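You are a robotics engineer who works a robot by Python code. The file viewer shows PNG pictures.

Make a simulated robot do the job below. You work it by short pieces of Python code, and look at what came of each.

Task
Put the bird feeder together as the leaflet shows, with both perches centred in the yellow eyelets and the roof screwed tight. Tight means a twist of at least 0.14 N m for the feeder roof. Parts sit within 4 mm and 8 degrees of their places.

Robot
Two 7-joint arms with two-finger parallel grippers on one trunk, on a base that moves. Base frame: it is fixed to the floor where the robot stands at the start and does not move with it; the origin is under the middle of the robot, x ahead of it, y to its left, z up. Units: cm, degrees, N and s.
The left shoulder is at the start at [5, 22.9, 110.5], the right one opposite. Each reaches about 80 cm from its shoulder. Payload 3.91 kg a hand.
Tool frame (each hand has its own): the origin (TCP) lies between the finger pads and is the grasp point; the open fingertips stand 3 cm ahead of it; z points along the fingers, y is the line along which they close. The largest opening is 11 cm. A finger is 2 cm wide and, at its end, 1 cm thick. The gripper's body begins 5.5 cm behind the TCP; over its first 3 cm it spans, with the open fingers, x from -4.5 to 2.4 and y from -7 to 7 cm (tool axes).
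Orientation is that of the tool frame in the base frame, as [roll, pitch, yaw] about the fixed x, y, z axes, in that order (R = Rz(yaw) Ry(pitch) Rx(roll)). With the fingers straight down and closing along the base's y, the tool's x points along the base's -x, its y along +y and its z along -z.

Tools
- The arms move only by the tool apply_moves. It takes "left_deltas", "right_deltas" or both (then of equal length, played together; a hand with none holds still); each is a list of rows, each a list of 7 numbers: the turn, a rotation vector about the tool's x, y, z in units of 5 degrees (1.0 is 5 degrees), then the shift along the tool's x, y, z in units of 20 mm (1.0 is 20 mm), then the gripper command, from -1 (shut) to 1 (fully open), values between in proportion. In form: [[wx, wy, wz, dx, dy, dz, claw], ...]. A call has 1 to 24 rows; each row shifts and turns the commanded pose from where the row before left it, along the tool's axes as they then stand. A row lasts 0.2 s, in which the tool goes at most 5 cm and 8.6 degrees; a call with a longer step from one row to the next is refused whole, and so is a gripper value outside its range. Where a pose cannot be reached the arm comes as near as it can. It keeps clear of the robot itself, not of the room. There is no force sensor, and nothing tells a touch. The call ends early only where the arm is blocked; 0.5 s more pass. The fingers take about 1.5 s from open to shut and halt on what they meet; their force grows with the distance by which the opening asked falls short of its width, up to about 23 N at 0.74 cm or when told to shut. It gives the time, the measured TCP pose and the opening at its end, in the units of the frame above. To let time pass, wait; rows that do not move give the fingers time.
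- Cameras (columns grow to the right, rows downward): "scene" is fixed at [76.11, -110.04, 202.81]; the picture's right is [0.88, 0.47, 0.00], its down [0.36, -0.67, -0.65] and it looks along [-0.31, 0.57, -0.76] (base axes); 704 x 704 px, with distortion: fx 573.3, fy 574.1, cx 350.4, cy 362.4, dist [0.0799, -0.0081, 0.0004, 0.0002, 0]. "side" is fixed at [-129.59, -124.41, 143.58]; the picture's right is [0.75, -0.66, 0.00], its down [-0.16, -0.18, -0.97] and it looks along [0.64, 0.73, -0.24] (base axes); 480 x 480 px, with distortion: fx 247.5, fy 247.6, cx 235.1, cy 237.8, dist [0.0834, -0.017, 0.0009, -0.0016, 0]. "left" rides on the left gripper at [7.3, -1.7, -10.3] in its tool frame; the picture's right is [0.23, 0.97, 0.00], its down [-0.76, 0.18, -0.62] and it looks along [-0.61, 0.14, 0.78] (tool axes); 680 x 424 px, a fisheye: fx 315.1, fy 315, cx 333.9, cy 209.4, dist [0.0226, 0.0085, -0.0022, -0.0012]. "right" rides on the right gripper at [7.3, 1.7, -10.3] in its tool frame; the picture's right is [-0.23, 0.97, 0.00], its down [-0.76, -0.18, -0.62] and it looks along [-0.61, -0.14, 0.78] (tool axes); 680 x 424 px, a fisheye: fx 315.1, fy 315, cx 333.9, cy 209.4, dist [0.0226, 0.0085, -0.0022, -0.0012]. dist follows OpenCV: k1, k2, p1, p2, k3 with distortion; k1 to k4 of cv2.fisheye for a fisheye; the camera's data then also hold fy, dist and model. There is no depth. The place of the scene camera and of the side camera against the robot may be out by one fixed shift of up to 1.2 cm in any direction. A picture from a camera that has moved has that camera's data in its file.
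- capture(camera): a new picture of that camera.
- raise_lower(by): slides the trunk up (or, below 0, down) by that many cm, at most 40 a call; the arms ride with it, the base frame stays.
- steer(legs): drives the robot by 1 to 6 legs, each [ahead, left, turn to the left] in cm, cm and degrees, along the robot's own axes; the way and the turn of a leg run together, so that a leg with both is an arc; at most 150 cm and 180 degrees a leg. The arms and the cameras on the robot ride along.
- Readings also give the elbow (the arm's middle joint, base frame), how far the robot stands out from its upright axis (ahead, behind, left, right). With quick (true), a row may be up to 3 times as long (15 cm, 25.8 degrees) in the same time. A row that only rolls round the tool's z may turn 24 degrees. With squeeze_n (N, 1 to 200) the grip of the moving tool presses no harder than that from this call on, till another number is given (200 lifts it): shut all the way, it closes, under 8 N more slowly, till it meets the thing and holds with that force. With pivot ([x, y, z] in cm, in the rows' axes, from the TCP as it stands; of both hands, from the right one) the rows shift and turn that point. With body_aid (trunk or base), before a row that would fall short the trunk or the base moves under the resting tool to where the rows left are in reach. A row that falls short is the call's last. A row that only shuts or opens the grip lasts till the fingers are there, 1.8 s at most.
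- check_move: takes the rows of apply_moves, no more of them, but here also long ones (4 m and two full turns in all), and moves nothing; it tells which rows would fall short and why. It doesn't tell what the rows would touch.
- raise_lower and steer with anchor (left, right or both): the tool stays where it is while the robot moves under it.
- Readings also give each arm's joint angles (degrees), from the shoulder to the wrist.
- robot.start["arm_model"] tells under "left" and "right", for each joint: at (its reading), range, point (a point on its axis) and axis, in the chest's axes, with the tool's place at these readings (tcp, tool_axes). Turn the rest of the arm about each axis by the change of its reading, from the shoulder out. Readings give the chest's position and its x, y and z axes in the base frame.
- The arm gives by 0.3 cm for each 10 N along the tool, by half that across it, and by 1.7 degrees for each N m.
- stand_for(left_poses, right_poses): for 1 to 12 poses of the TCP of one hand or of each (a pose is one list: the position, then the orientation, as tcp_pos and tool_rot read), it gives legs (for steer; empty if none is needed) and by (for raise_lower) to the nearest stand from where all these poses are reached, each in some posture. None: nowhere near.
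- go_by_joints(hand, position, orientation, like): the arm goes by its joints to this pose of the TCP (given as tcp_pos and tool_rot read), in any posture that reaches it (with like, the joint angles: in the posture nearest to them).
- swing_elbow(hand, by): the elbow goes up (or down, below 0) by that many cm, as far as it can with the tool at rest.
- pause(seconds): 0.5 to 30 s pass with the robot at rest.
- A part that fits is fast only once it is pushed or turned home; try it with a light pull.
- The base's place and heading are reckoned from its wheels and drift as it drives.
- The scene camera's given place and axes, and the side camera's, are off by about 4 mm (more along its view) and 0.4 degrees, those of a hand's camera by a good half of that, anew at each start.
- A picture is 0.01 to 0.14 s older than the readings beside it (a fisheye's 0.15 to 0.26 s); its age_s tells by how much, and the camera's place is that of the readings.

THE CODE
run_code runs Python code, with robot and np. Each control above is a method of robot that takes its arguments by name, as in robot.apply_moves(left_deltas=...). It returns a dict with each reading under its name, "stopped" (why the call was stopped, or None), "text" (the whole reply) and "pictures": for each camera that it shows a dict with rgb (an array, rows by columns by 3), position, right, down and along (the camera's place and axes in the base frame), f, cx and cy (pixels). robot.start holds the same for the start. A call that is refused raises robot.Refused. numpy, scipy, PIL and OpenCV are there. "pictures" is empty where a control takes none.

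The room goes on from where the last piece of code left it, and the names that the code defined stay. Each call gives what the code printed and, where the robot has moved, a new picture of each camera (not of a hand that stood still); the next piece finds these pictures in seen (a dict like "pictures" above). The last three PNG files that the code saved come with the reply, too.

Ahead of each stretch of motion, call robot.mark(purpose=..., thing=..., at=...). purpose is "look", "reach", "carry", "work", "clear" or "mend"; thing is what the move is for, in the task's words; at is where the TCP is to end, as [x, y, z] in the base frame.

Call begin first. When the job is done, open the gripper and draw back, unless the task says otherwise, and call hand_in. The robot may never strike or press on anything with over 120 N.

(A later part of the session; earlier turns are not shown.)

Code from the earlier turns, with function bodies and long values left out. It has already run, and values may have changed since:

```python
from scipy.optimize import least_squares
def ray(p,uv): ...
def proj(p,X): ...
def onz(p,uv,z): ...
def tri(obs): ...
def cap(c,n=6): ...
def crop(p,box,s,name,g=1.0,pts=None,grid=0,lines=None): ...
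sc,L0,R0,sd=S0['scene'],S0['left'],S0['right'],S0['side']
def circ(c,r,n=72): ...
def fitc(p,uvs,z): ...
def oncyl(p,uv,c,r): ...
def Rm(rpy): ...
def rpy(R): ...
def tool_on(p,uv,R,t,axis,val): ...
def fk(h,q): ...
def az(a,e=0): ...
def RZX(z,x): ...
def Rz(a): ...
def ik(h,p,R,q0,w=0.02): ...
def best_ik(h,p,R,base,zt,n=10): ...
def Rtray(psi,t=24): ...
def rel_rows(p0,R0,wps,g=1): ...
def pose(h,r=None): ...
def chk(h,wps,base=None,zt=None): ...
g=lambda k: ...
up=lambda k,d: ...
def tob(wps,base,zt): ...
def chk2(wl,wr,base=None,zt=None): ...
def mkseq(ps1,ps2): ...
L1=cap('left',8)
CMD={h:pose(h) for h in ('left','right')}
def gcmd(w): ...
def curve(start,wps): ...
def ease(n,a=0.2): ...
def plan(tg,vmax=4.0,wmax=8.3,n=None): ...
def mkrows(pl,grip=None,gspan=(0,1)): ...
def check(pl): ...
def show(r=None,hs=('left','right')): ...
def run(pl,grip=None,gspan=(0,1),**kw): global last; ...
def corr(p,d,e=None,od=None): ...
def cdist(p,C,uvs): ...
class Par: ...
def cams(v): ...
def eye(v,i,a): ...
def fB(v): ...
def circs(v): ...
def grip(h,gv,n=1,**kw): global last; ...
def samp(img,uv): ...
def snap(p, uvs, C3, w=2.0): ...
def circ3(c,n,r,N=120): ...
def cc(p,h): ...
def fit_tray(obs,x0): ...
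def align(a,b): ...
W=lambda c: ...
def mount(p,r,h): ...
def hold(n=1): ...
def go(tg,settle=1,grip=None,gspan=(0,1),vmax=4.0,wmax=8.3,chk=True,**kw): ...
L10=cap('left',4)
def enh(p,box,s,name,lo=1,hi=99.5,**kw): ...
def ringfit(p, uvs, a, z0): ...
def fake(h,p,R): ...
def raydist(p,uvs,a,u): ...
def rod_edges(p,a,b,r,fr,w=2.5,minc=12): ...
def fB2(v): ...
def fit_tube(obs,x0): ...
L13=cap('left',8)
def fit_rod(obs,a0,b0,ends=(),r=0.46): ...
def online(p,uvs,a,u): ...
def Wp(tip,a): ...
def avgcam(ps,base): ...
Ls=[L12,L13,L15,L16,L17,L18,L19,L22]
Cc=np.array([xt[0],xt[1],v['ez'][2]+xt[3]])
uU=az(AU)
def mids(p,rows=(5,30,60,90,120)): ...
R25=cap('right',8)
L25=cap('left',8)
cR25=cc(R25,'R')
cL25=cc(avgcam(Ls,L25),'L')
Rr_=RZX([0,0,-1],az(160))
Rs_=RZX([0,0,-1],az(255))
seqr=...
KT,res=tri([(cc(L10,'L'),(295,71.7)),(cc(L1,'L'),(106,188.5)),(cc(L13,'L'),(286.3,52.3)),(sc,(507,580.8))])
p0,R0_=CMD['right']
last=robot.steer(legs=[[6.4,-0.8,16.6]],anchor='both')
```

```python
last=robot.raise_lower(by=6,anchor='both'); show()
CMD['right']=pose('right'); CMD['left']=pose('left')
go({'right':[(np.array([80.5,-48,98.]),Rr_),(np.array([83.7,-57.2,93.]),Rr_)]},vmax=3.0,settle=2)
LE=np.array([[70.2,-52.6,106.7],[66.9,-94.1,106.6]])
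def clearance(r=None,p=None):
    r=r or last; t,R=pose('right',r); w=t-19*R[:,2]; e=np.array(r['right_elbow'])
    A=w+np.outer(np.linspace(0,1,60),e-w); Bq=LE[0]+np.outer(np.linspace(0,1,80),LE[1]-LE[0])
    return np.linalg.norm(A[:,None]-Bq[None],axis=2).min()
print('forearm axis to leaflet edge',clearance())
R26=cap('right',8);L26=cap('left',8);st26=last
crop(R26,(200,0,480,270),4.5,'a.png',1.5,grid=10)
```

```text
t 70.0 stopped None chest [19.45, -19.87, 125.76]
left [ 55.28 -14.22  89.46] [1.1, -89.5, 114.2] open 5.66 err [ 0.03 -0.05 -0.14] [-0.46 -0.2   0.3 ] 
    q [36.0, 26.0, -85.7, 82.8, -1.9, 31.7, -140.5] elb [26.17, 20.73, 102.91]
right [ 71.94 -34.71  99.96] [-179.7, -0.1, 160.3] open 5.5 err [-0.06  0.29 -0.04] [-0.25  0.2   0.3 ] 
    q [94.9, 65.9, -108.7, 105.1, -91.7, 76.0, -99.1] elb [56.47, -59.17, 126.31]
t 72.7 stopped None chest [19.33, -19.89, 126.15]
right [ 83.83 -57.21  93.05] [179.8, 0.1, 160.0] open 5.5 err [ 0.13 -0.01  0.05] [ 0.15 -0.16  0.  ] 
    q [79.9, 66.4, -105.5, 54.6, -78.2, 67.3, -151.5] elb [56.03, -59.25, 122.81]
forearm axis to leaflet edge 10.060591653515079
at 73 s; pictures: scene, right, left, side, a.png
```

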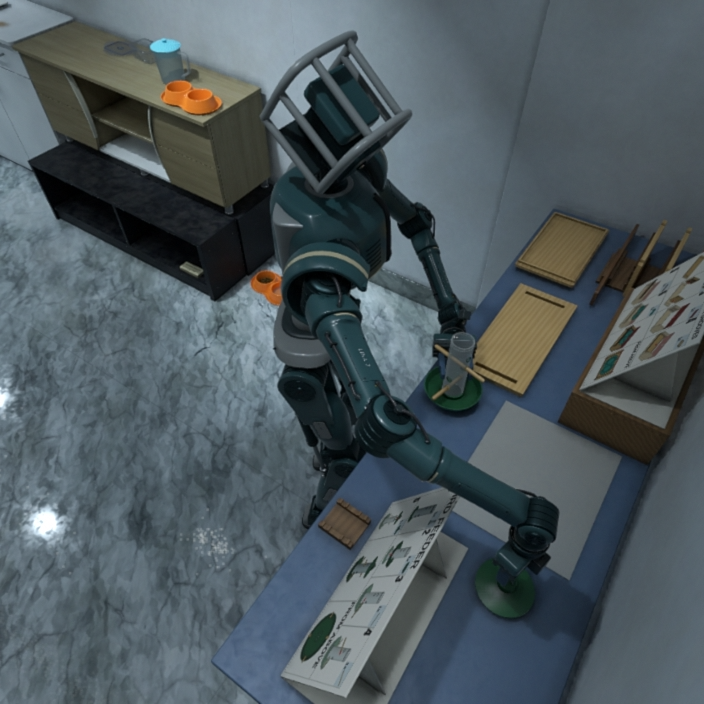

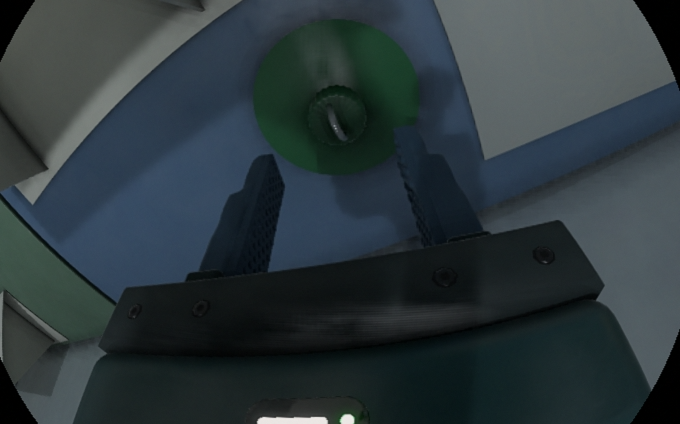

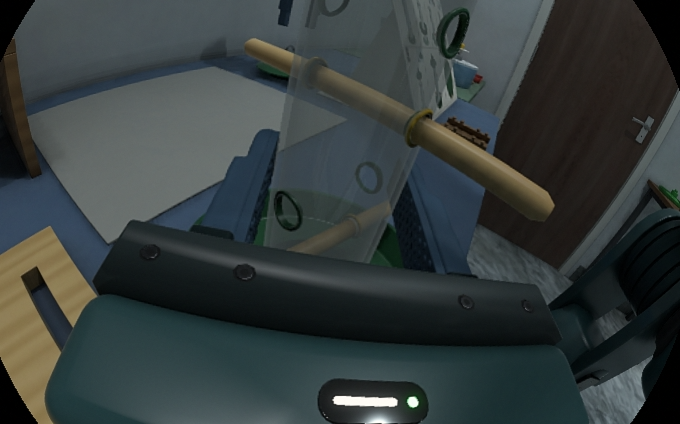

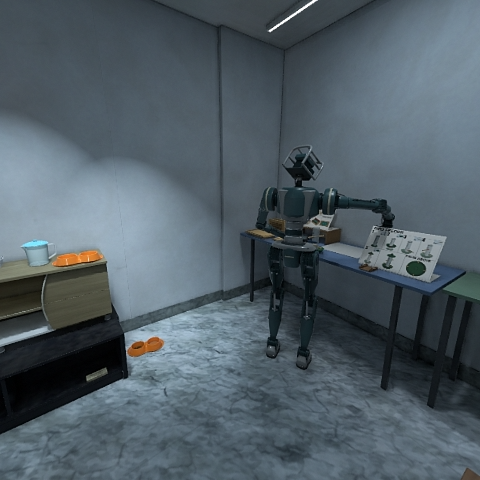

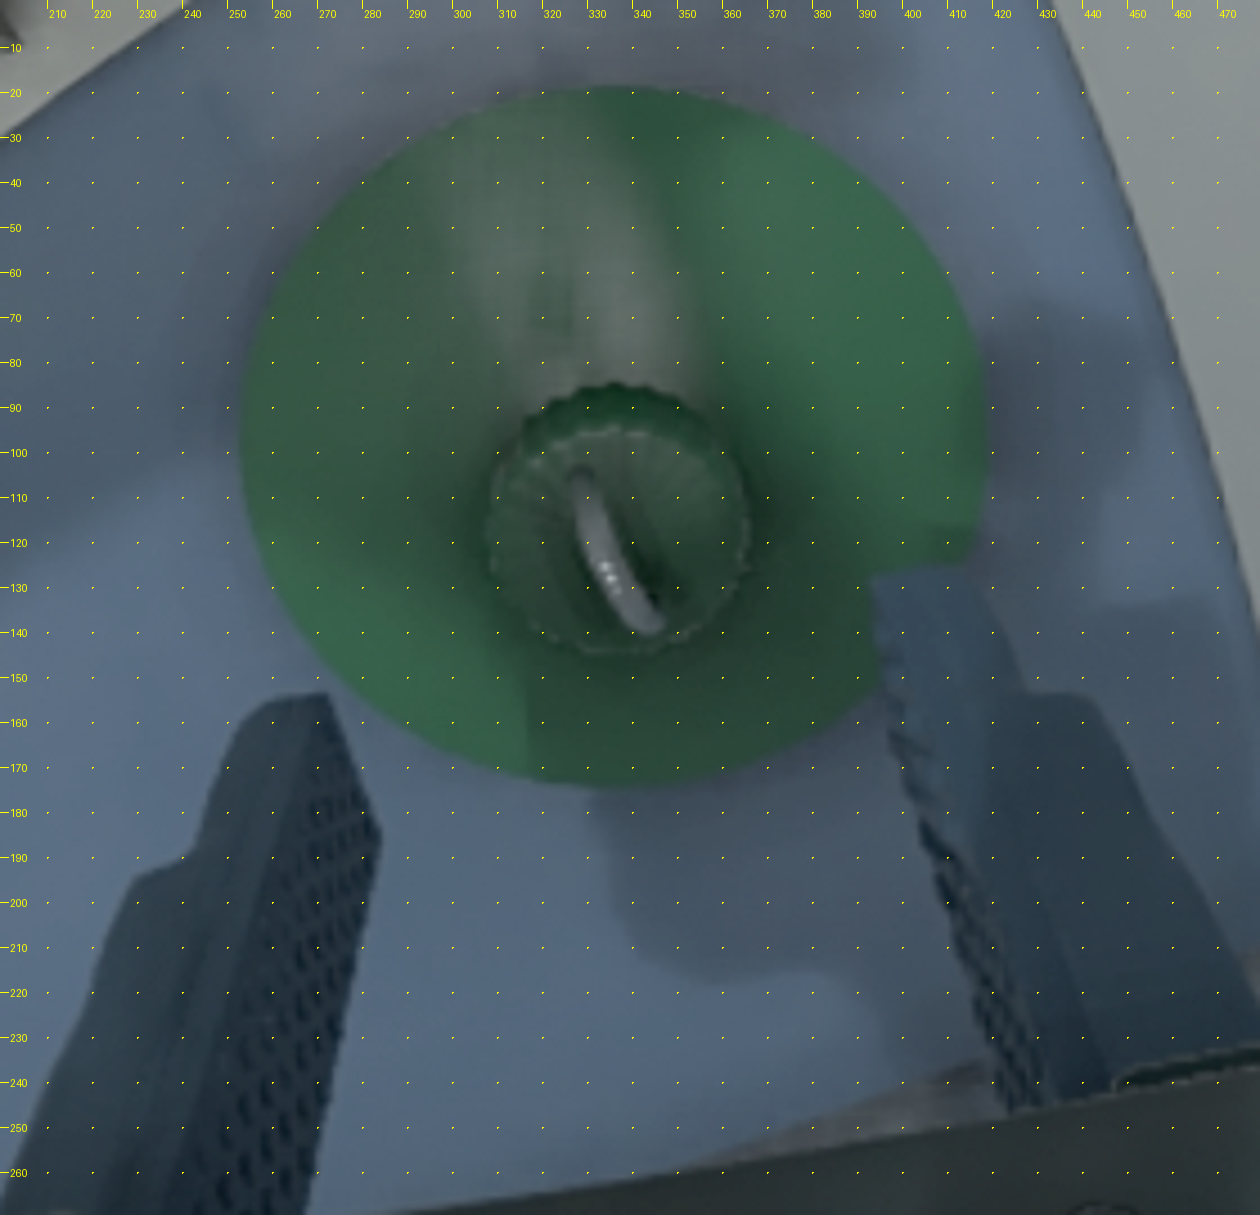

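```python
cR26=cc(R26,'R')
rimP=[(252.5,95),(256,72),(269,50),(290,32),(312,21.5),(336,18.3),(362,23),(386,35.5),(405,54),(416,75),(419.3,95),(390,156.5),(365,170),(338,174.5),(312,171),(288,160),(268,141),(257,120)]
rimP=snap(R26,rimP,circ((83.8,-57.2,81.4),6,120),1.5)
knobP=[(307.3,118),(310,106),(320,98),(335,94),(350,97),(362,105),(366,118),(363,131),(353,141),(338,145),(322,142),(311,131)]
for z in (81.2,81.4,81.6): print('rim',z,fitc(cR26,rimP,z))
for z in (84.3,84.6,84.9): print('knob',z,fitc(cR26,knobP,z))
print('base',oncyl(cR26,(336,84.5),(83.8,-57.3),1.72))
def elbow_pred(p,R):
    q0=np.array(last['right_joint angles']); c=np.array(last['chest position']); Cx=np.array(last['chest axes']).T
    q,e=ik('right',Cx.T@(p-c),Cx.T@R,q0,w=.05); return Cx@fk('right',q)[2][3]+c,e
e,_=elbow_pred(np.array([83.8,-57.2,86.1]),Rr_); print(e)
print(clearance({'right_tcp_pos':[83.8,-57.2,86.1],'right_tool_rot':list(rpy(Rr_)),'right_elbow':e}))
sc3=cap('scene',4); crop(sc3,(340,380,580,630),4,'a.png',1.5,grid=20,pts=proj(sc3,[LE[0],np.array(last['right_elbow']),pose('right')[0]+[0,0,19]]))
```

```text
rim 81.2 (array([ 84.22, -57.33,   6.04]), np.float64(0.03))
rim 81.4 (array([ 84.16, -57.3 ,   5.99]), np.float64(0.03))
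rim 81.6 (array([ 84.1 , -57.26,   5.93]), np.float64(0.03))
knob 84.3 (array([ 84.23, -57.35,   1.81]), np.float64(0.05))
knob 84.6 (array([ 84.13, -57.28,   1.79]), np.float64(0.05))
knob 84.9 (array([ 84.02, -57.22,   1.76]), np.float64(0.05))
base [(141.5, 83.45), (-22.2, 71.57)]
[ 57.35179022 -56.72238828 119.39725105]
5.236297392734052
at 73 s; pictures: a.png
```

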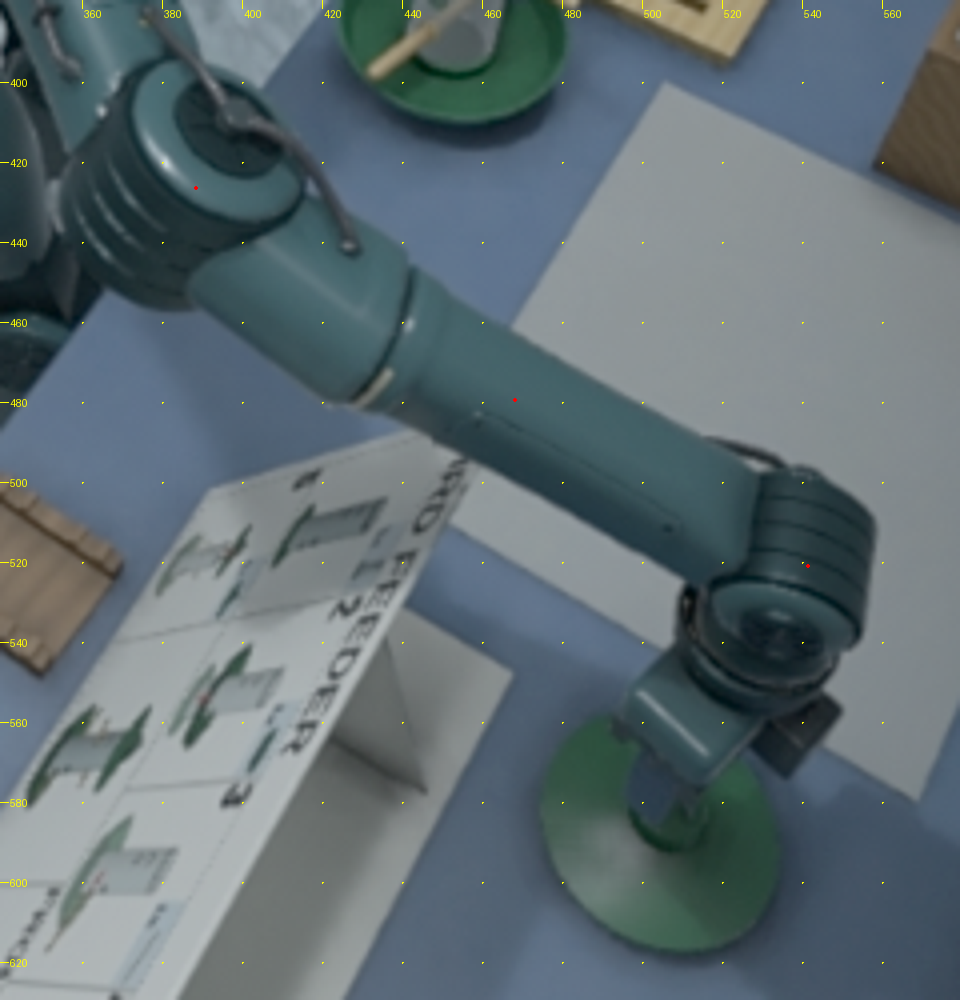

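```python
last=robot.swing_elbow(hand='right',by=3); show(hs=('right',))
eR=pose('right')[0]-CMD['right'][0]
pk=np.array([84.15,-57.29,86.15])
go({'right':[(pk-eR+[0,0,3.5],Rr_),(pk-eR,Rr_)]},vmax=1.3,settle=1,grip={'right':gcmd(4.8)})
print(clearance())
R27=cap('right',6);st27=last
crop(R27,(180,0,500,280),4,'a.png',1.6,grid=10)
```

```text
t 73.9 stopped None chest [19.36, -19.93, 126.15]
right [ 83.96 -57.21  93.  ] [179.8, 0.2, 160.0] open 5.5 err [ 0.26 -0.01 -0.  ] [ 0.12 -0.26  0.  ] 
    q [95.9, 62.3, -135.8, 54.7, -61.2, 59.6, -154.5] elb [57.2, -57.9, 126.28]
t 76.0 stopped None chest [19.42, -19.92, 125.84]
right [ 83.9  -57.31  86.12] [179.8, 0.0, 160.0] open 4.81 err [ 0.01 -0.03 -0.03] [ 0.19 -0.07  0.  ] 
    q [77.7, 57.2, -123.6, 42.9, -58.8, 56.3, -159.7] elb [58.44, -55.92, 120.99]
6.08038613650954
at 76 s; pictures: scene, right, side, a.png
```

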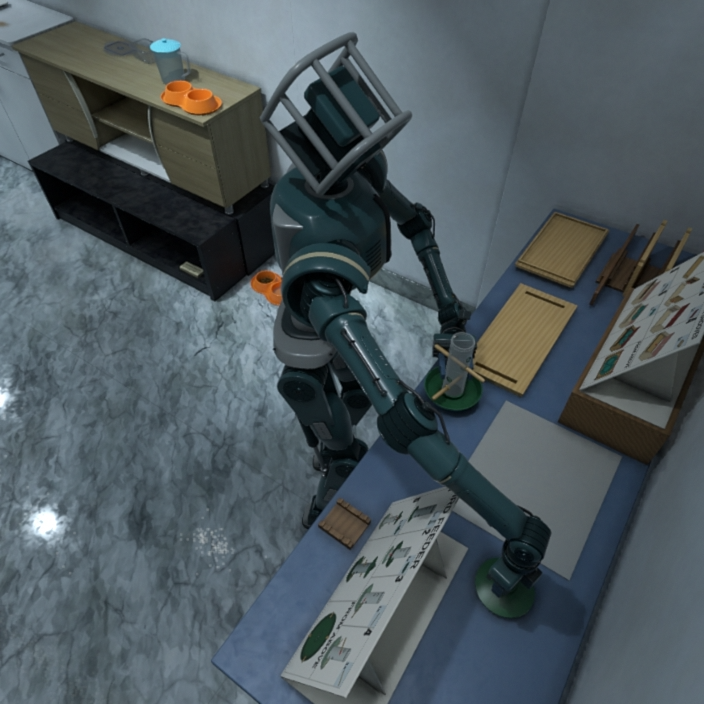

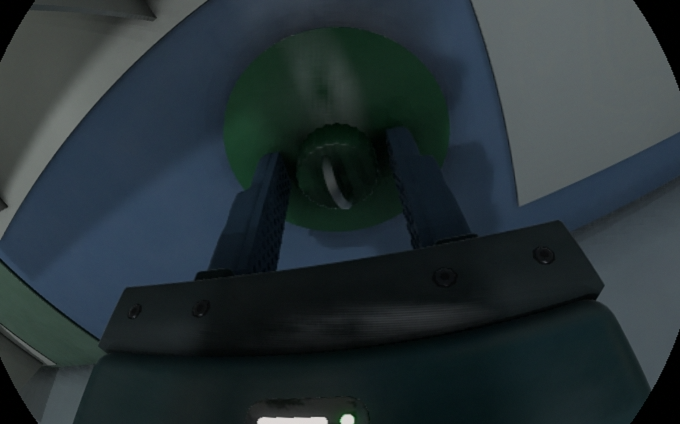

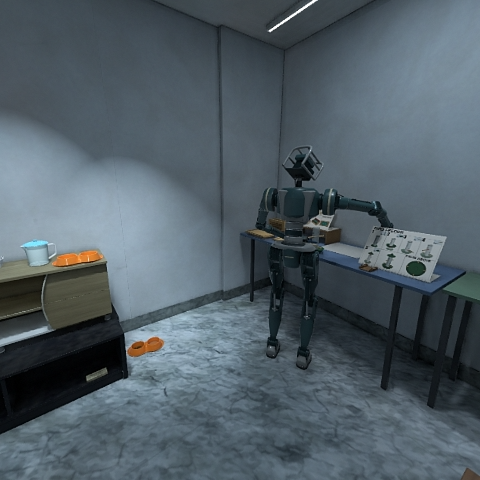

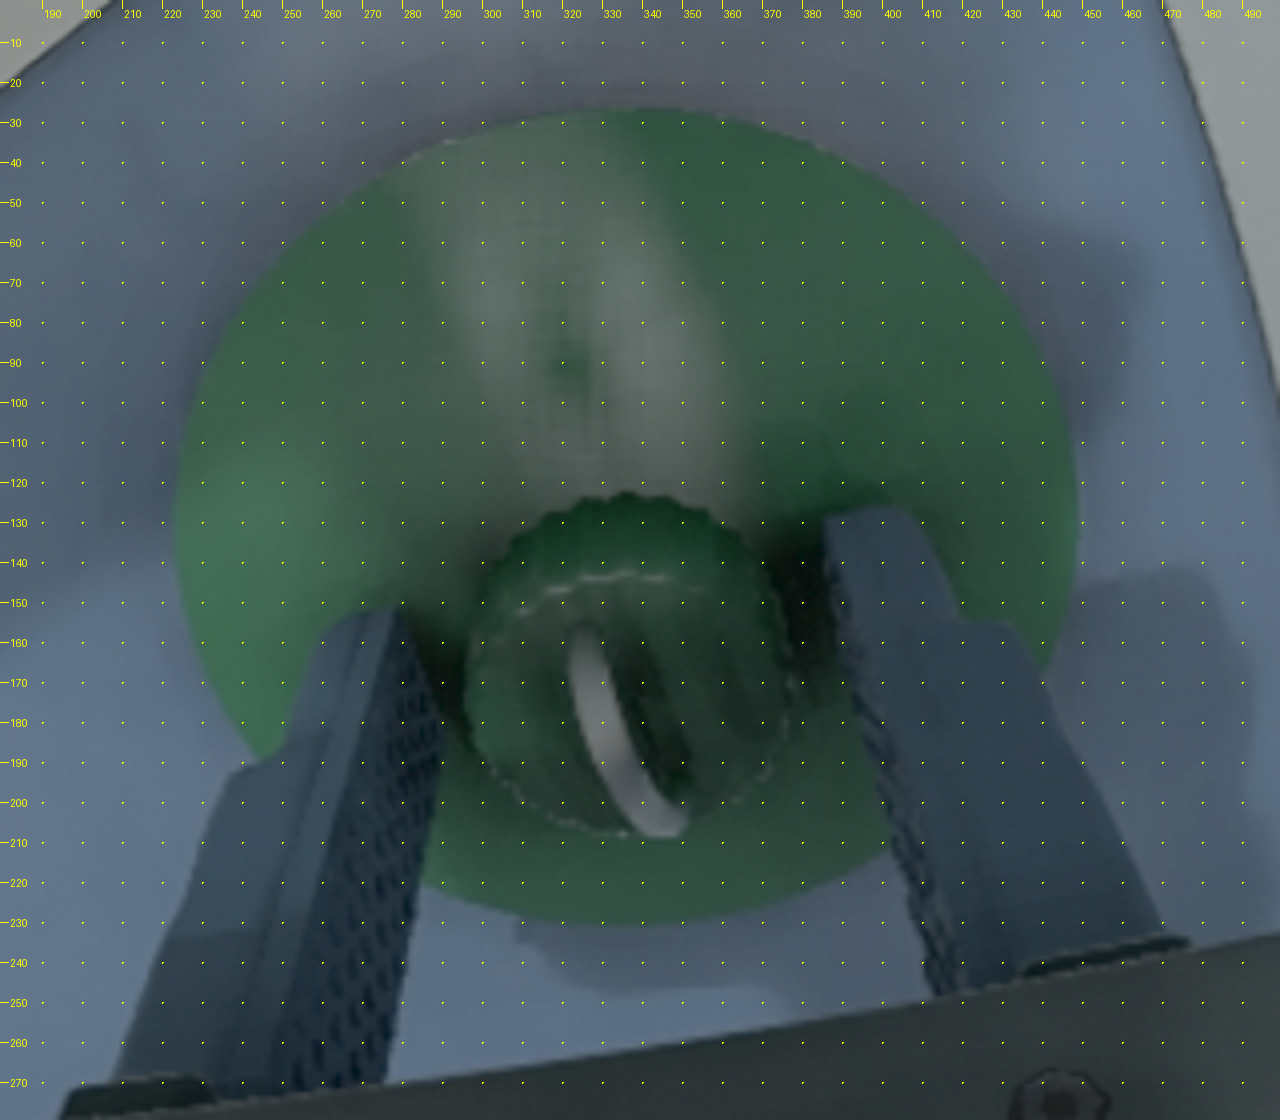

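```python
cR27=cc(R27,'R')
rimP27=[(222.7,130),(227,100),(242,70),(265,48),(292,34),(320,27),(345,26.3),(380,35),(410,52),(433,77),(446,105),(449,132),(443,163),(229,165),(240,185),(295,223.5),(330,230.5),(365,226.5),(395,215)]
rimP27=snap(R27,rimP27,circ((84.1,-57.3,81.4),6,120),1.5)
def fit2(obs,x0):
    f=lambda x:np.concatenate([cdist(p,circ(x[:3],x[3],120),uv) for p,uv in obs]); r=least_squares(f,x0); return np.round(r.x,2),np.round(np.std(r.fun),2)
print(fit2([(cR26,rimP),(cR27,rimP27)],[84.1,-57.3,81.4,6]))
print(fitc(cR27,rimP27,81.4))
knob27=[(295.5,172),(299,160),(310,151),(320,146.5),(333,143),(350,145),(366,153),(375,163),(377.5,175),(373,191),(361,201),(333,208.3),(315,202),(302,191)]
print(fit2([(cR26,knobP),(cR27,knob27)],[84.1,-57.3,84.6,1.8]),fitc(cR27,knob27,84.6))
tips=onz(cR27,[(279.3,151.5),(289.7,180),(385.5,128.5)],83.15); print(tips)
pm,Rmm=pose('right'); mid=(tips[0]+tips[2])/2-(tips[0]-tips[1])/2; print('finger centre',mid,'TCP',pm)
```

```text
(array([ 84.14, -57.37,  81.35,   5.99]), np.float64(0.68))
(array([ 84.1 , -57.39,   5.97]), np.float64(0.02))
(array([ 84.16, -57.41,  84.44,   1.76]), np.float64(1.42)) (array([ 84.05, -57.38,   1.7 ]), np.float64(0.05))
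[[ 82.16405281 -59.30207191  83.15      ]
 [ 83.68744184 -59.86118966  83.15      ]
 [ 83.8217276  -54.65367769  83.15      ]]
finger centre [ 83.75458472 -57.25743367  83.15      ] TCP [ 83.9  -57.31  86.12]
at 76 s; pictures: none, as the robot has not moved
```

```python
p0,R0_=CMD['right']
go({'right':[(p0+[.28,-.08,0],R0_)]},vmax=.3,settle=0,grip={'right':gcmd(4.2)})
grip('right',-1,squeeze_n=14)
R28=cap('right',6);st28=last
c=cc(R28,'R'); rim28=snap(R28,rimP27+[0,-5],circ((84.1,-57.3,81.35),6,120),6)
rim28=rim28[[0,1,2,3,4,5,6,7,8,9,10,11,13,15,16,17]]
print(fitc(c,rim28,81.35))
crop(R28,(180,0,500,280),4,'a.png',1.6,grid=10,pts=rim28)
```

```text
t 76.7 stopped None chest [19.43, -19.92, 125.84]
right [ 84.37 -57.34  86.17] [179.8, -0.1, 160.0] open 4.21 err [0.2  0.02 0.02] [ 0.22  0.03 -0.  ] 
    q [76.9, 56.3, -122.9, 40.7, -58.0, 57.0, -161.0] elb [58.88, -55.7, 120.34]
t 77.4 stopped None chest [19.42, -19.92, 125.84]
right [ 84.36 -57.31  86.15] [179.6, -0.2, 160.0] open 3.48 err [ 0.19  0.05 -0.  ] [ 0.44  0.05 -0.  ] 
    q [76.9, 56.3, -122.9, 40.7, -58.0, 57.0, -161.0] elb [58.88, -55.7, 120.34]
(array([ 84.2 , -57.36,   5.95]), np.float64(0.1))
at 77 s; pictures: scene, right, side, a.png
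```

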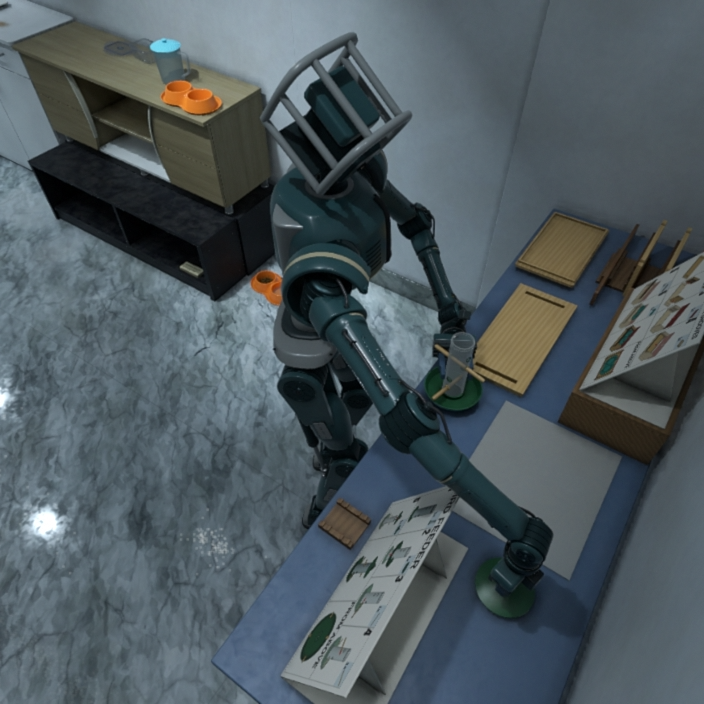

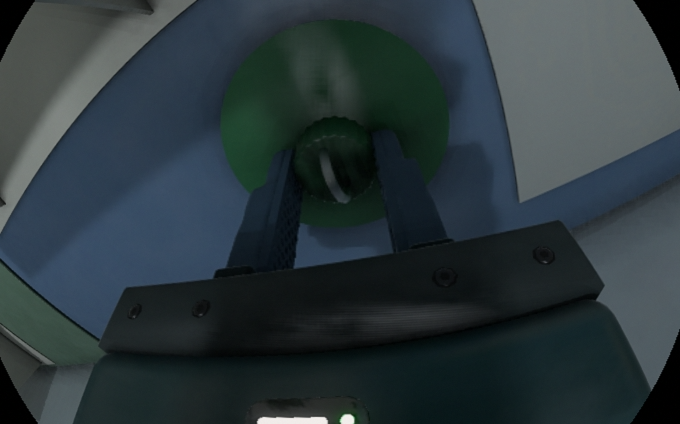

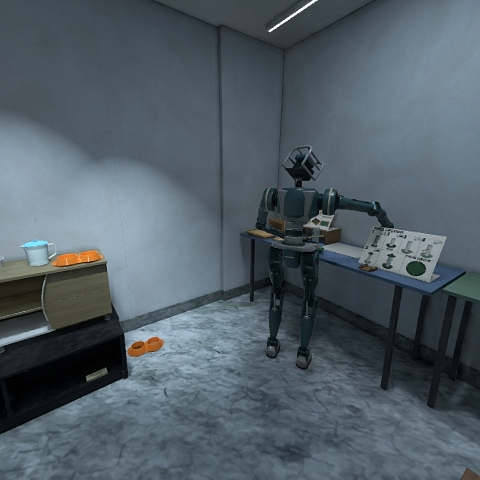

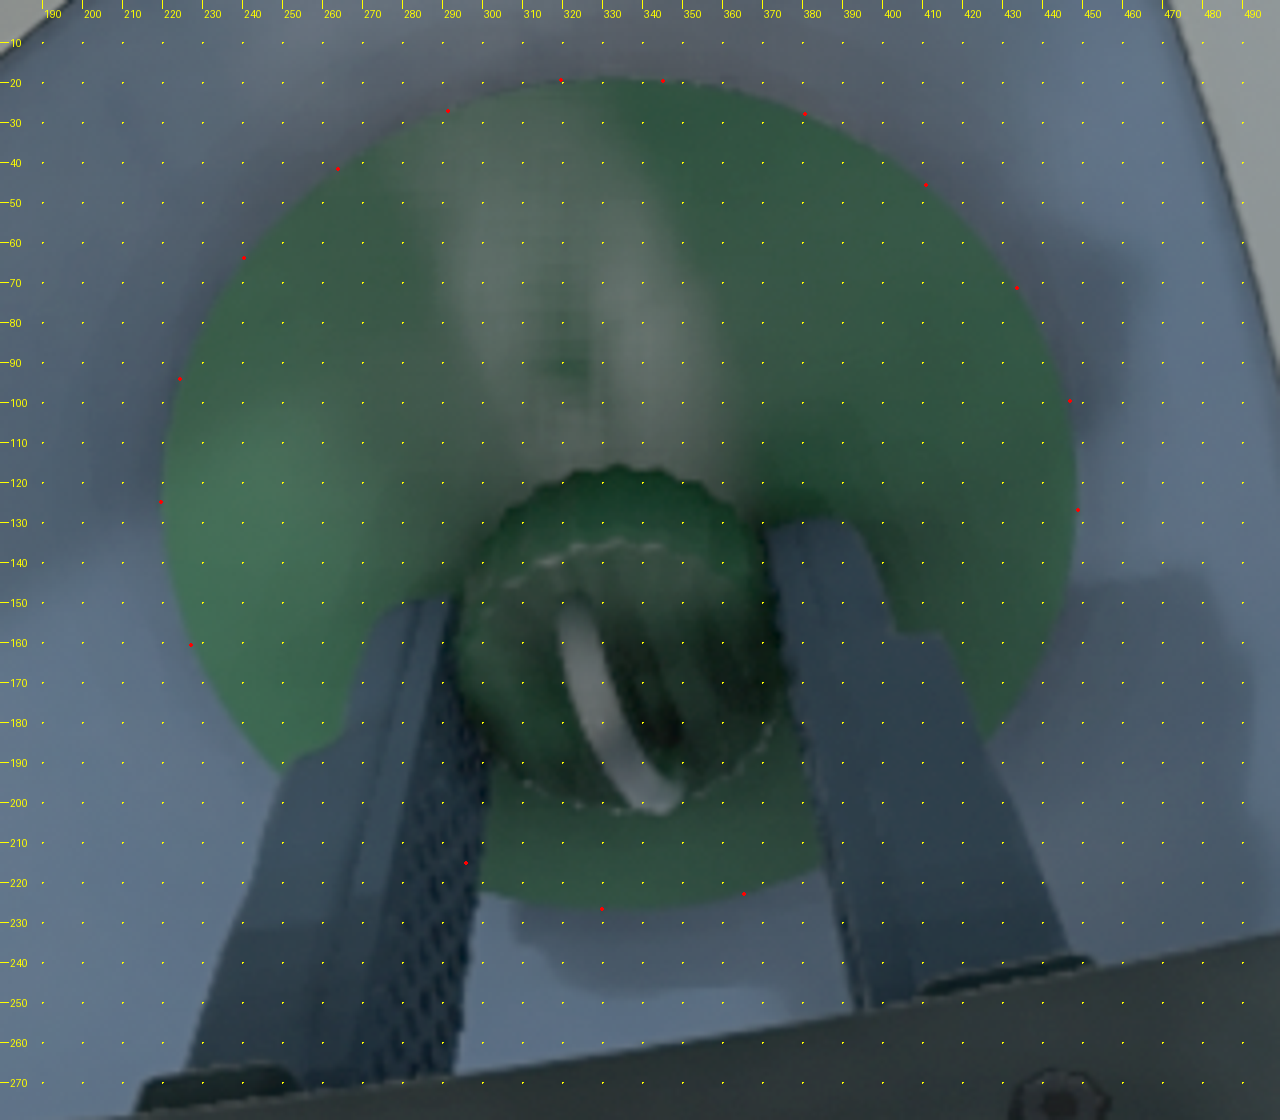

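```python
Rv=lambda a:RZX([0,0,-1],az(a))
p0,R0_=CMD['right']
robot.mark(purpose='carry',thing='feeder roof',at=[55.9,-15.5,107.5])
tg={'right':[(p0+[-.3,.6,5],R0_),(np.array([79.5,-44,102.]),Rv(178)),(np.array([66.5,-22.5,109.5]),Rv(236))]}
go(tg,vmax=3.8,settle=2)
show(hs=('left',))
R29=cap('right',8);L29=cap('left',8);st29=last
crop(R29,(0,0,680,300),2,'a.png',1.5,grid=20)
```

```text
t 81.6 stopped None chest [19.25, -19.95, 126.06]
right [ 66.59 -22.75 109.5 ] [180.0, 0.3, -123.8] open 3.48 err [ 0.09 -0.25  0.  ] [ 0.25 -0.17  0.2 ] 
    q [108.8, 49.0, -108.5, 111.3, -80.1, 81.5, -154.4] elb [60.33, -51.98, 132.45]
t 81.6 stopped None chest [19.25, -19.95, 126.06]
left [ 55.29 -14.22  89.46] [3.4, -89.6, 112.1] open 5.66 err [0.01 0.   0.  ] [0.08 0.06 0.2 ] 
    q [35.7, 25.9, -85.4, 82.6, -2.5, 31.7, -140.3] elb [26.46, 20.35, 102.53]
at 82 s; pictures: scene, right, side, a.png
```

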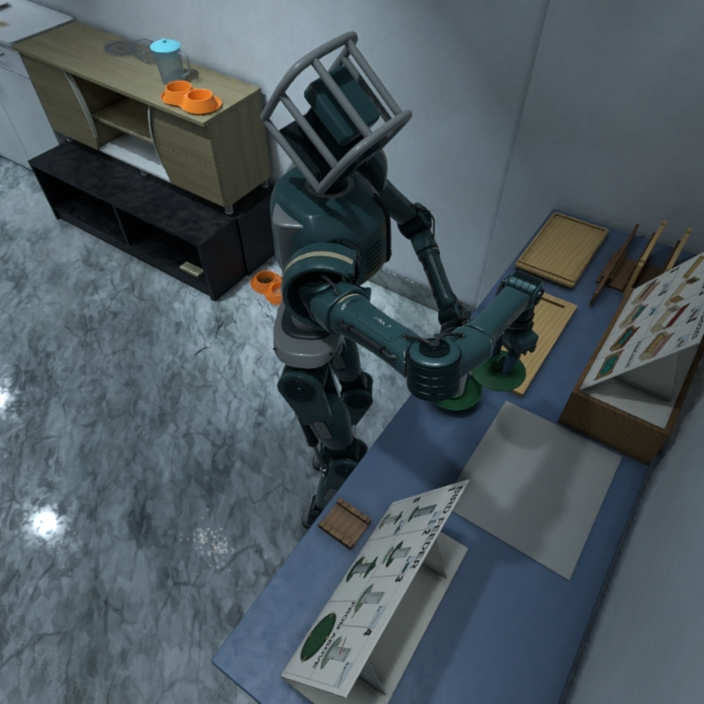

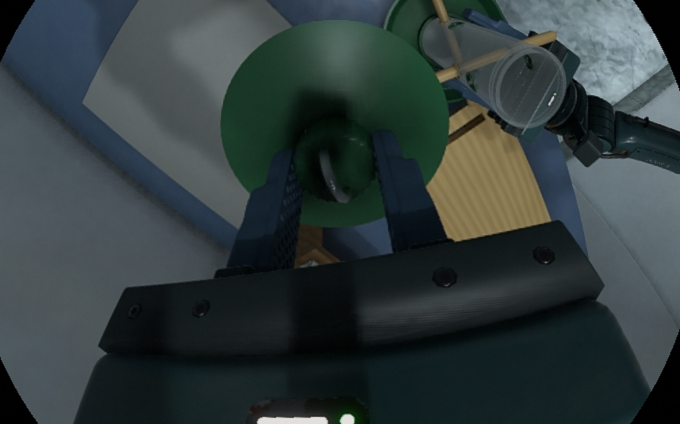

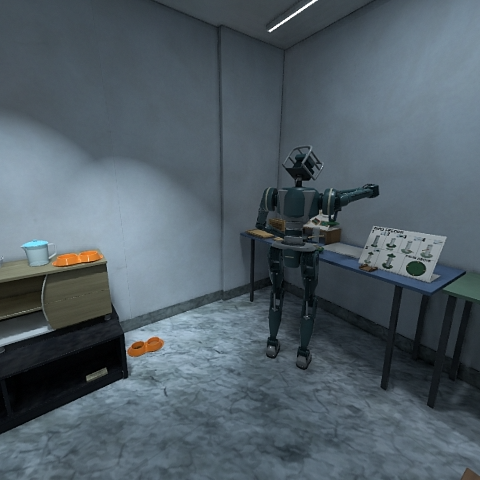

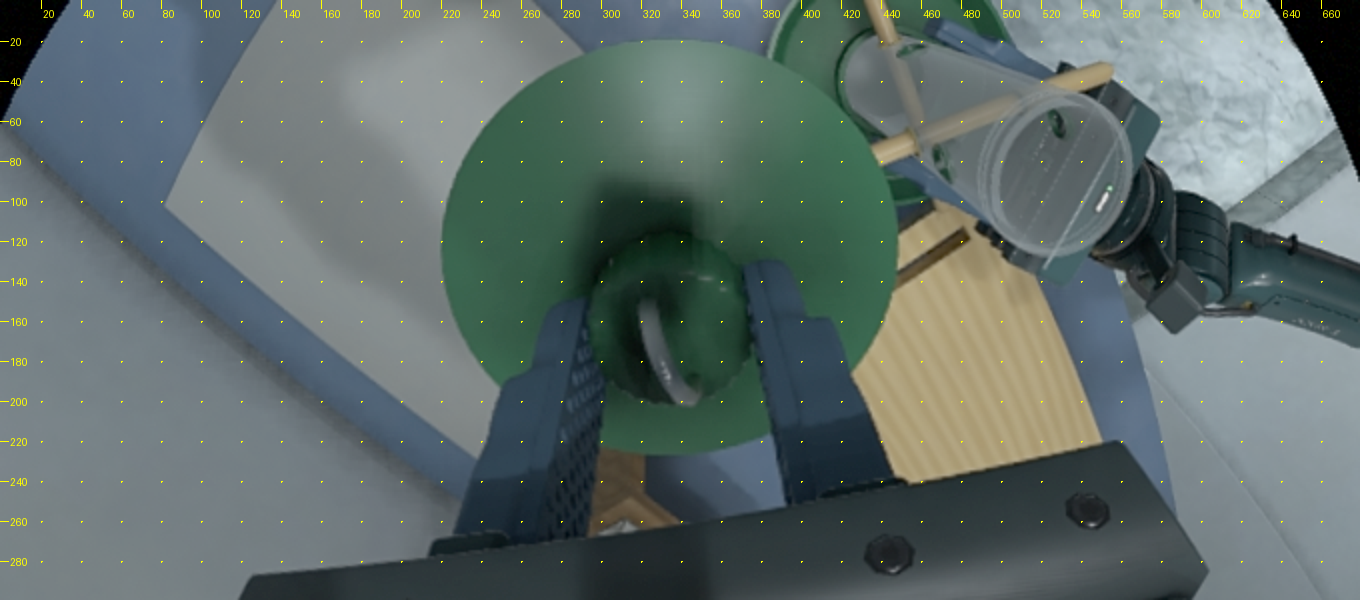

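```python
cR29=cc(R29,'R'); cL29=cc(L29,'L')
xt=fit_tube([(cL29,0,180,(351.3,225.5)),(cL29,1,180,(368.8,177.3)),(cL29,1,0,(287.3,210.3)),(cL29,2,90,(418,128)),(cL29,2,270,(315,72.3)),(cL29,3,90,(453,33))],[55.86,-15.39,69.5,0,2.65])
rim29=snap(R29,rim28[[0,1,2,3,4,5,6,7,8,9,10,11,12,14,15]],circ((66.5,-22.7,104.7),6,120),2.5)
def fit_roof(c,uv,x0):
    f=lambda x:cdist(c,circ3(x[:3],np.array([x[3],x[4],1.]),5.99),uv); r=least_squares(f,x0,loss='soft_l1'); print('roof',np.round(r.x[:3],2),np.round(np.degrees(r.x[3:]),2),np.round(np.std(r.fun),2)); return r.x
xr=fit_roof(cR29,rim29,[66.5,-22.7,104.7,0,0]); print(fitc(cR29,rim29,104.7))
fit_roof(cc(R28,'R'),rim28[[0,1,2,3,4,5,6,7,8,9,10,11,12,14,15]],[84.2,-57.3,81.35,0,0])
enh(R29,(475,30,580,140),10,'a.png',grid=10,lines=[proj(cR29,circ((xt[0],xt[1],101.45),2.75))])
```

```text
tube [ 55.92 -15.31  70.46  -0.1    2.67] [ 0.2  0.2  0.1  0.  -0.2 -0.1 -0.1 -0.9 -0.3  1.   0.3  0.1  0.2]
roof [ 66.44 -22.76 104.73] [-0.5   0.45] 0.15
(array([ 66.47, -22.76,   6.  ]), np.float64(0.01))
roof [ 84.24 -57.41  81.42] [ 0.46 -0.33] 0.3
at 82 s; pictures: a.png
```

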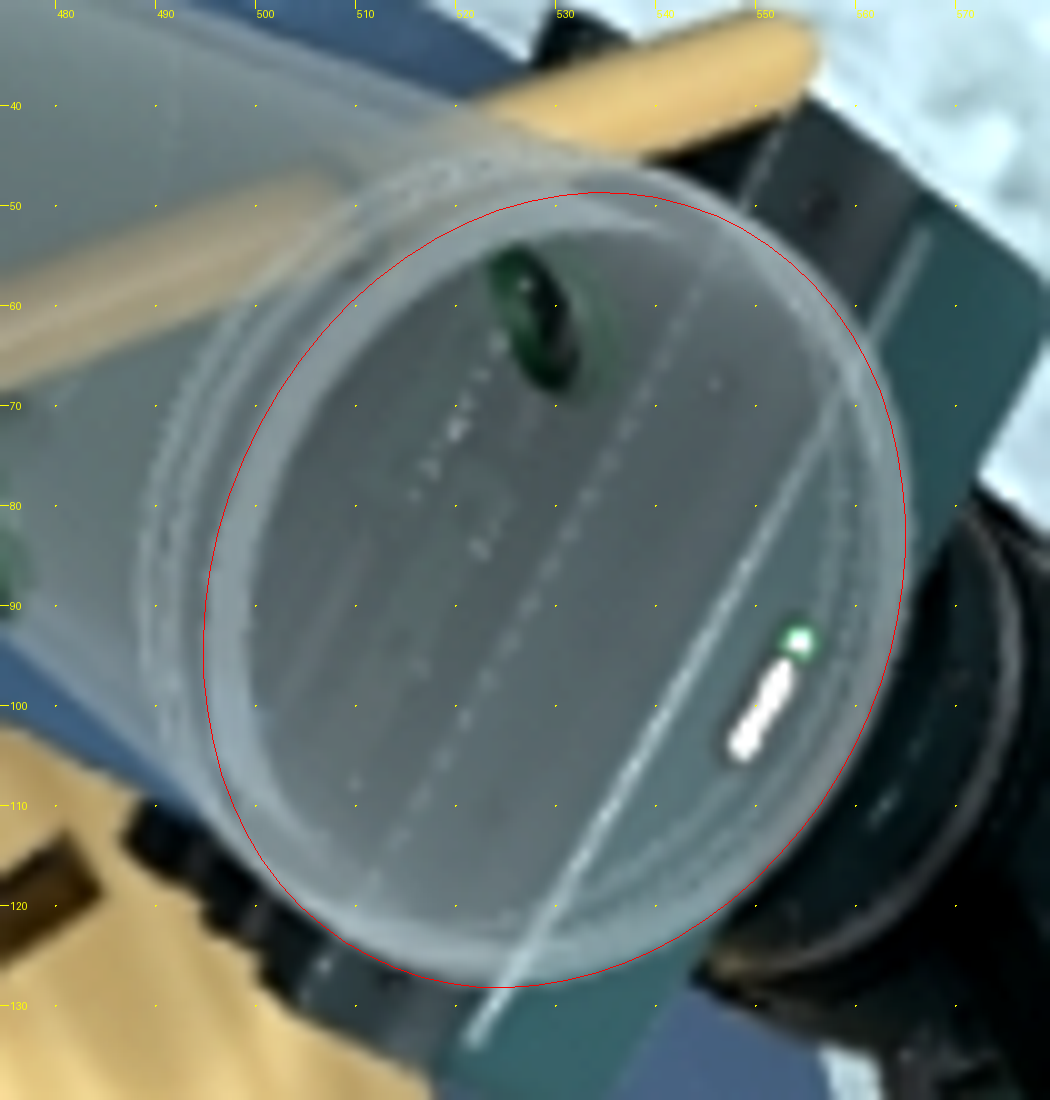

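```python
m29=[(495,95),(497,78),(505,62),(518,50.5),(535,45.7),(548,50),(559,60),(566,80),(564.5,97),(556,114),(541,125),(524,127.7),(508,122.5),(498,110)]
m29=snap(R29,m29,circ((55.9,-15.4,101.45),2.78,120),1.2)
for z in (101.3,101.45,101.6): print(z,fitc(cR29,m29,z))
MC=fitc(cR29,m29,101.45)[0]
pm,Rmm=pose('right'); c_t=Rmm.T@(np.array([66.46,-22.76,104.72])-pm); print('roof centre in tool',c_t, 'mouth',MC)
pL,RL=pose('left'); print('by left TCP',pL+RL@[0,0,1.44])
```

```text
101.3 (array([ 55.81, -15.26,   2.82]), np.float64(0.05))
101.45 (array([ 55.86, -15.36,   2.8 ]), np.float64(0.05))
101.6 (array([ 55.9 , -15.46,   2.77]), np.float64(0.05))
roof centre in tool [0.10565508 0.10246502 4.77951231] mouth [ 55.86 -15.36   2.8 ]
by left TCP [ 55.9099228  -15.51969035  89.47003532]
at 82 s; pictures: none, as the robot has not moved
```

```python
p0,R0_=CMD['right']
PA=np.array([p0[0]-10.62,p0[1]+7.36,0.]); A0=268
PA[:2]+= (R0_@[.05,.05,0]-Rv(A0)@[.05,.05,0])[:2]
print(PA)
go({'right':[(PA+[1.2,-.8,109.3],Rv(A0-3)),(PA+[0,0,108.6],Rv(A0)),(PA+[0,0,107.7],Rv(A0))]},vmax=2.0,settle=2)
R30=cap('right',8);L30=cap('left',8);sc30=cap('scene',6);st30=last
crop(R30,(0,0,680,300),2,'a.png',1.5,grid=20)
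crop(sc30,(400,280,530,430),6,'b.png',1.5,grid=10)
```

```text
[ 55.86230299 -15.10526767   0.        ]
t 84.1 stopped None chest [19.47, -19.96, 125.94]
right [ 55.93 -15.25 107.7 ] [-180.0, 0.4, -92.1] open 3.48 err [ 0.07 -0.14  0.  ] [ 0.4  -0.01 -0.1 ] 
    q [106.5, 33.9, -105.9, 121.6, -81.8, 77.2, -161.0] elb [62.52, -43.76, 133.04]
at 84 s; pictures: scene, right, side, a.png, b.png
```

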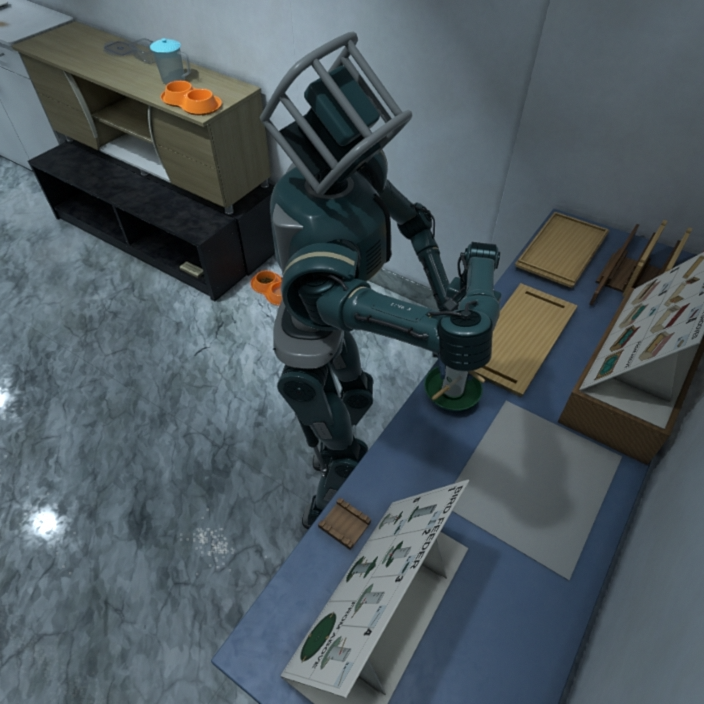

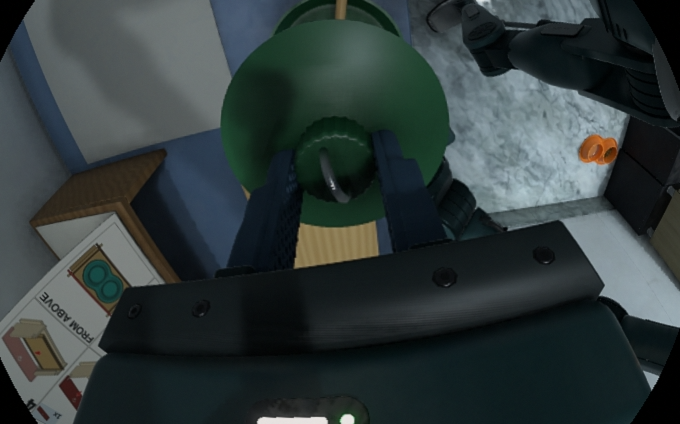

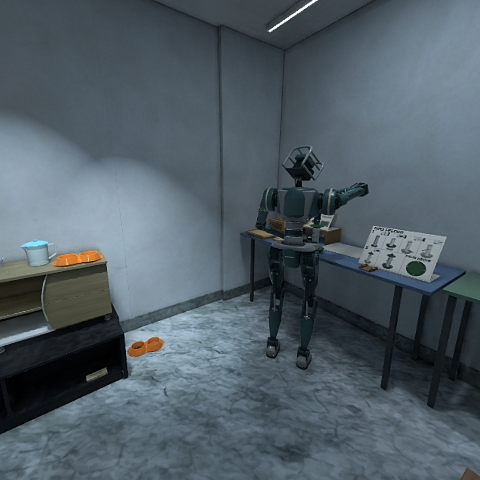

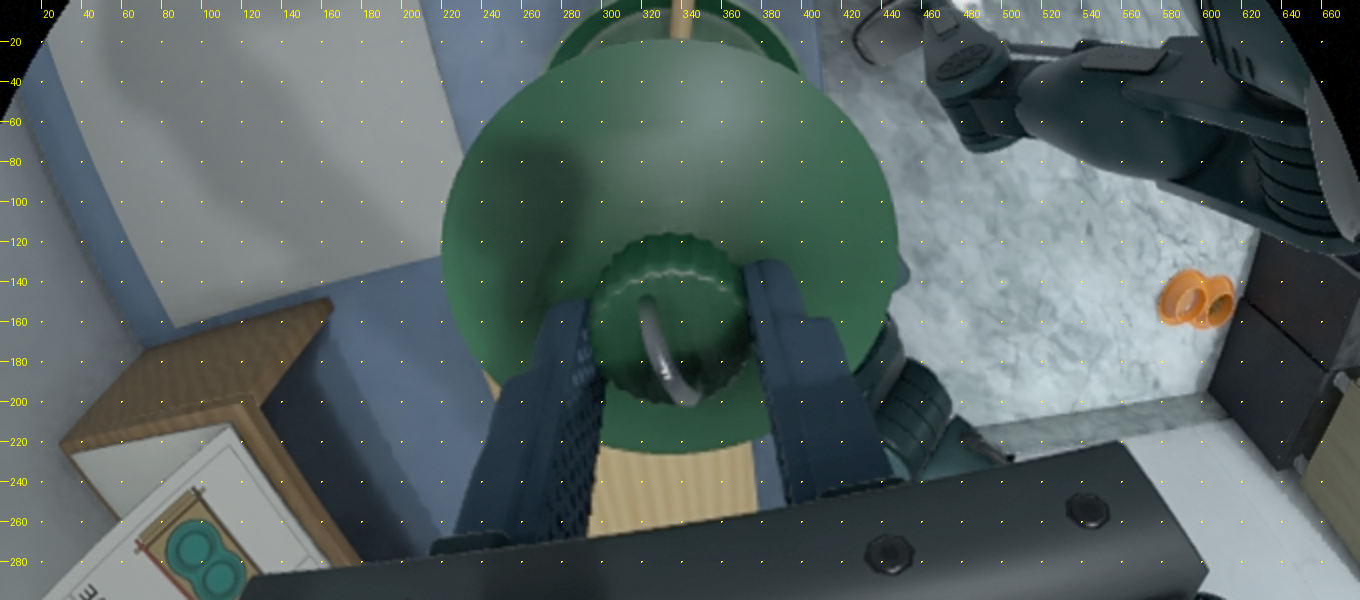

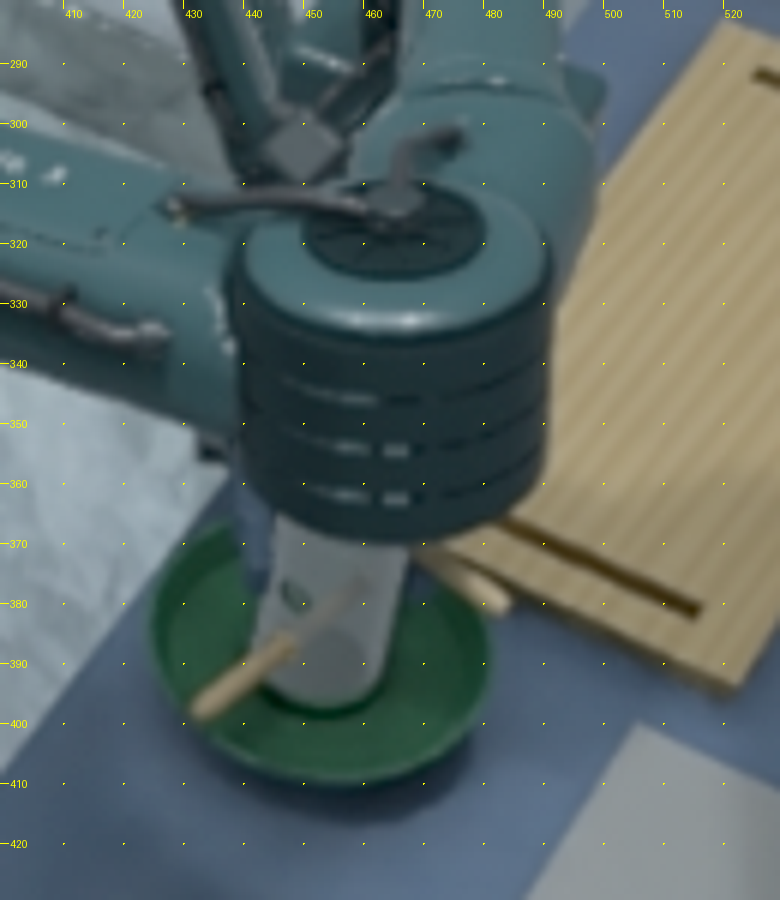

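```python
cR30=cc(R30,'R')
rim30=snap(R30,rim29,circ((55.86,-15.36,102.9),6,120),2.0)
xr=fit_roof(cR30,rim30,[55.86,-15.36,102.9,0,0]); print(fitc(cR30,rim30,102.92))
Cn=np.array([55.88,-15.36,0])
crop(R30,(260,0,410,50),9,'a.png',1.5,grid=10,lines=[proj(cR30,circ((55.88,-15.36,83.72),7.45)),proj(cR30,circ((55.88,-15.36,82.1),6.38)),proj(cR30,[Cn+[0,0,85.45]-t*az(70.4) for t in np.linspace(2,8,7)])])
```

```text
roof [ 55.78 -15.39 102.96] [-0.19 -0.18] 0.62
(array([ 55.79, -15.36,   6.01]), np.float64(0.03))
at 84 s; pictures: a.png
```

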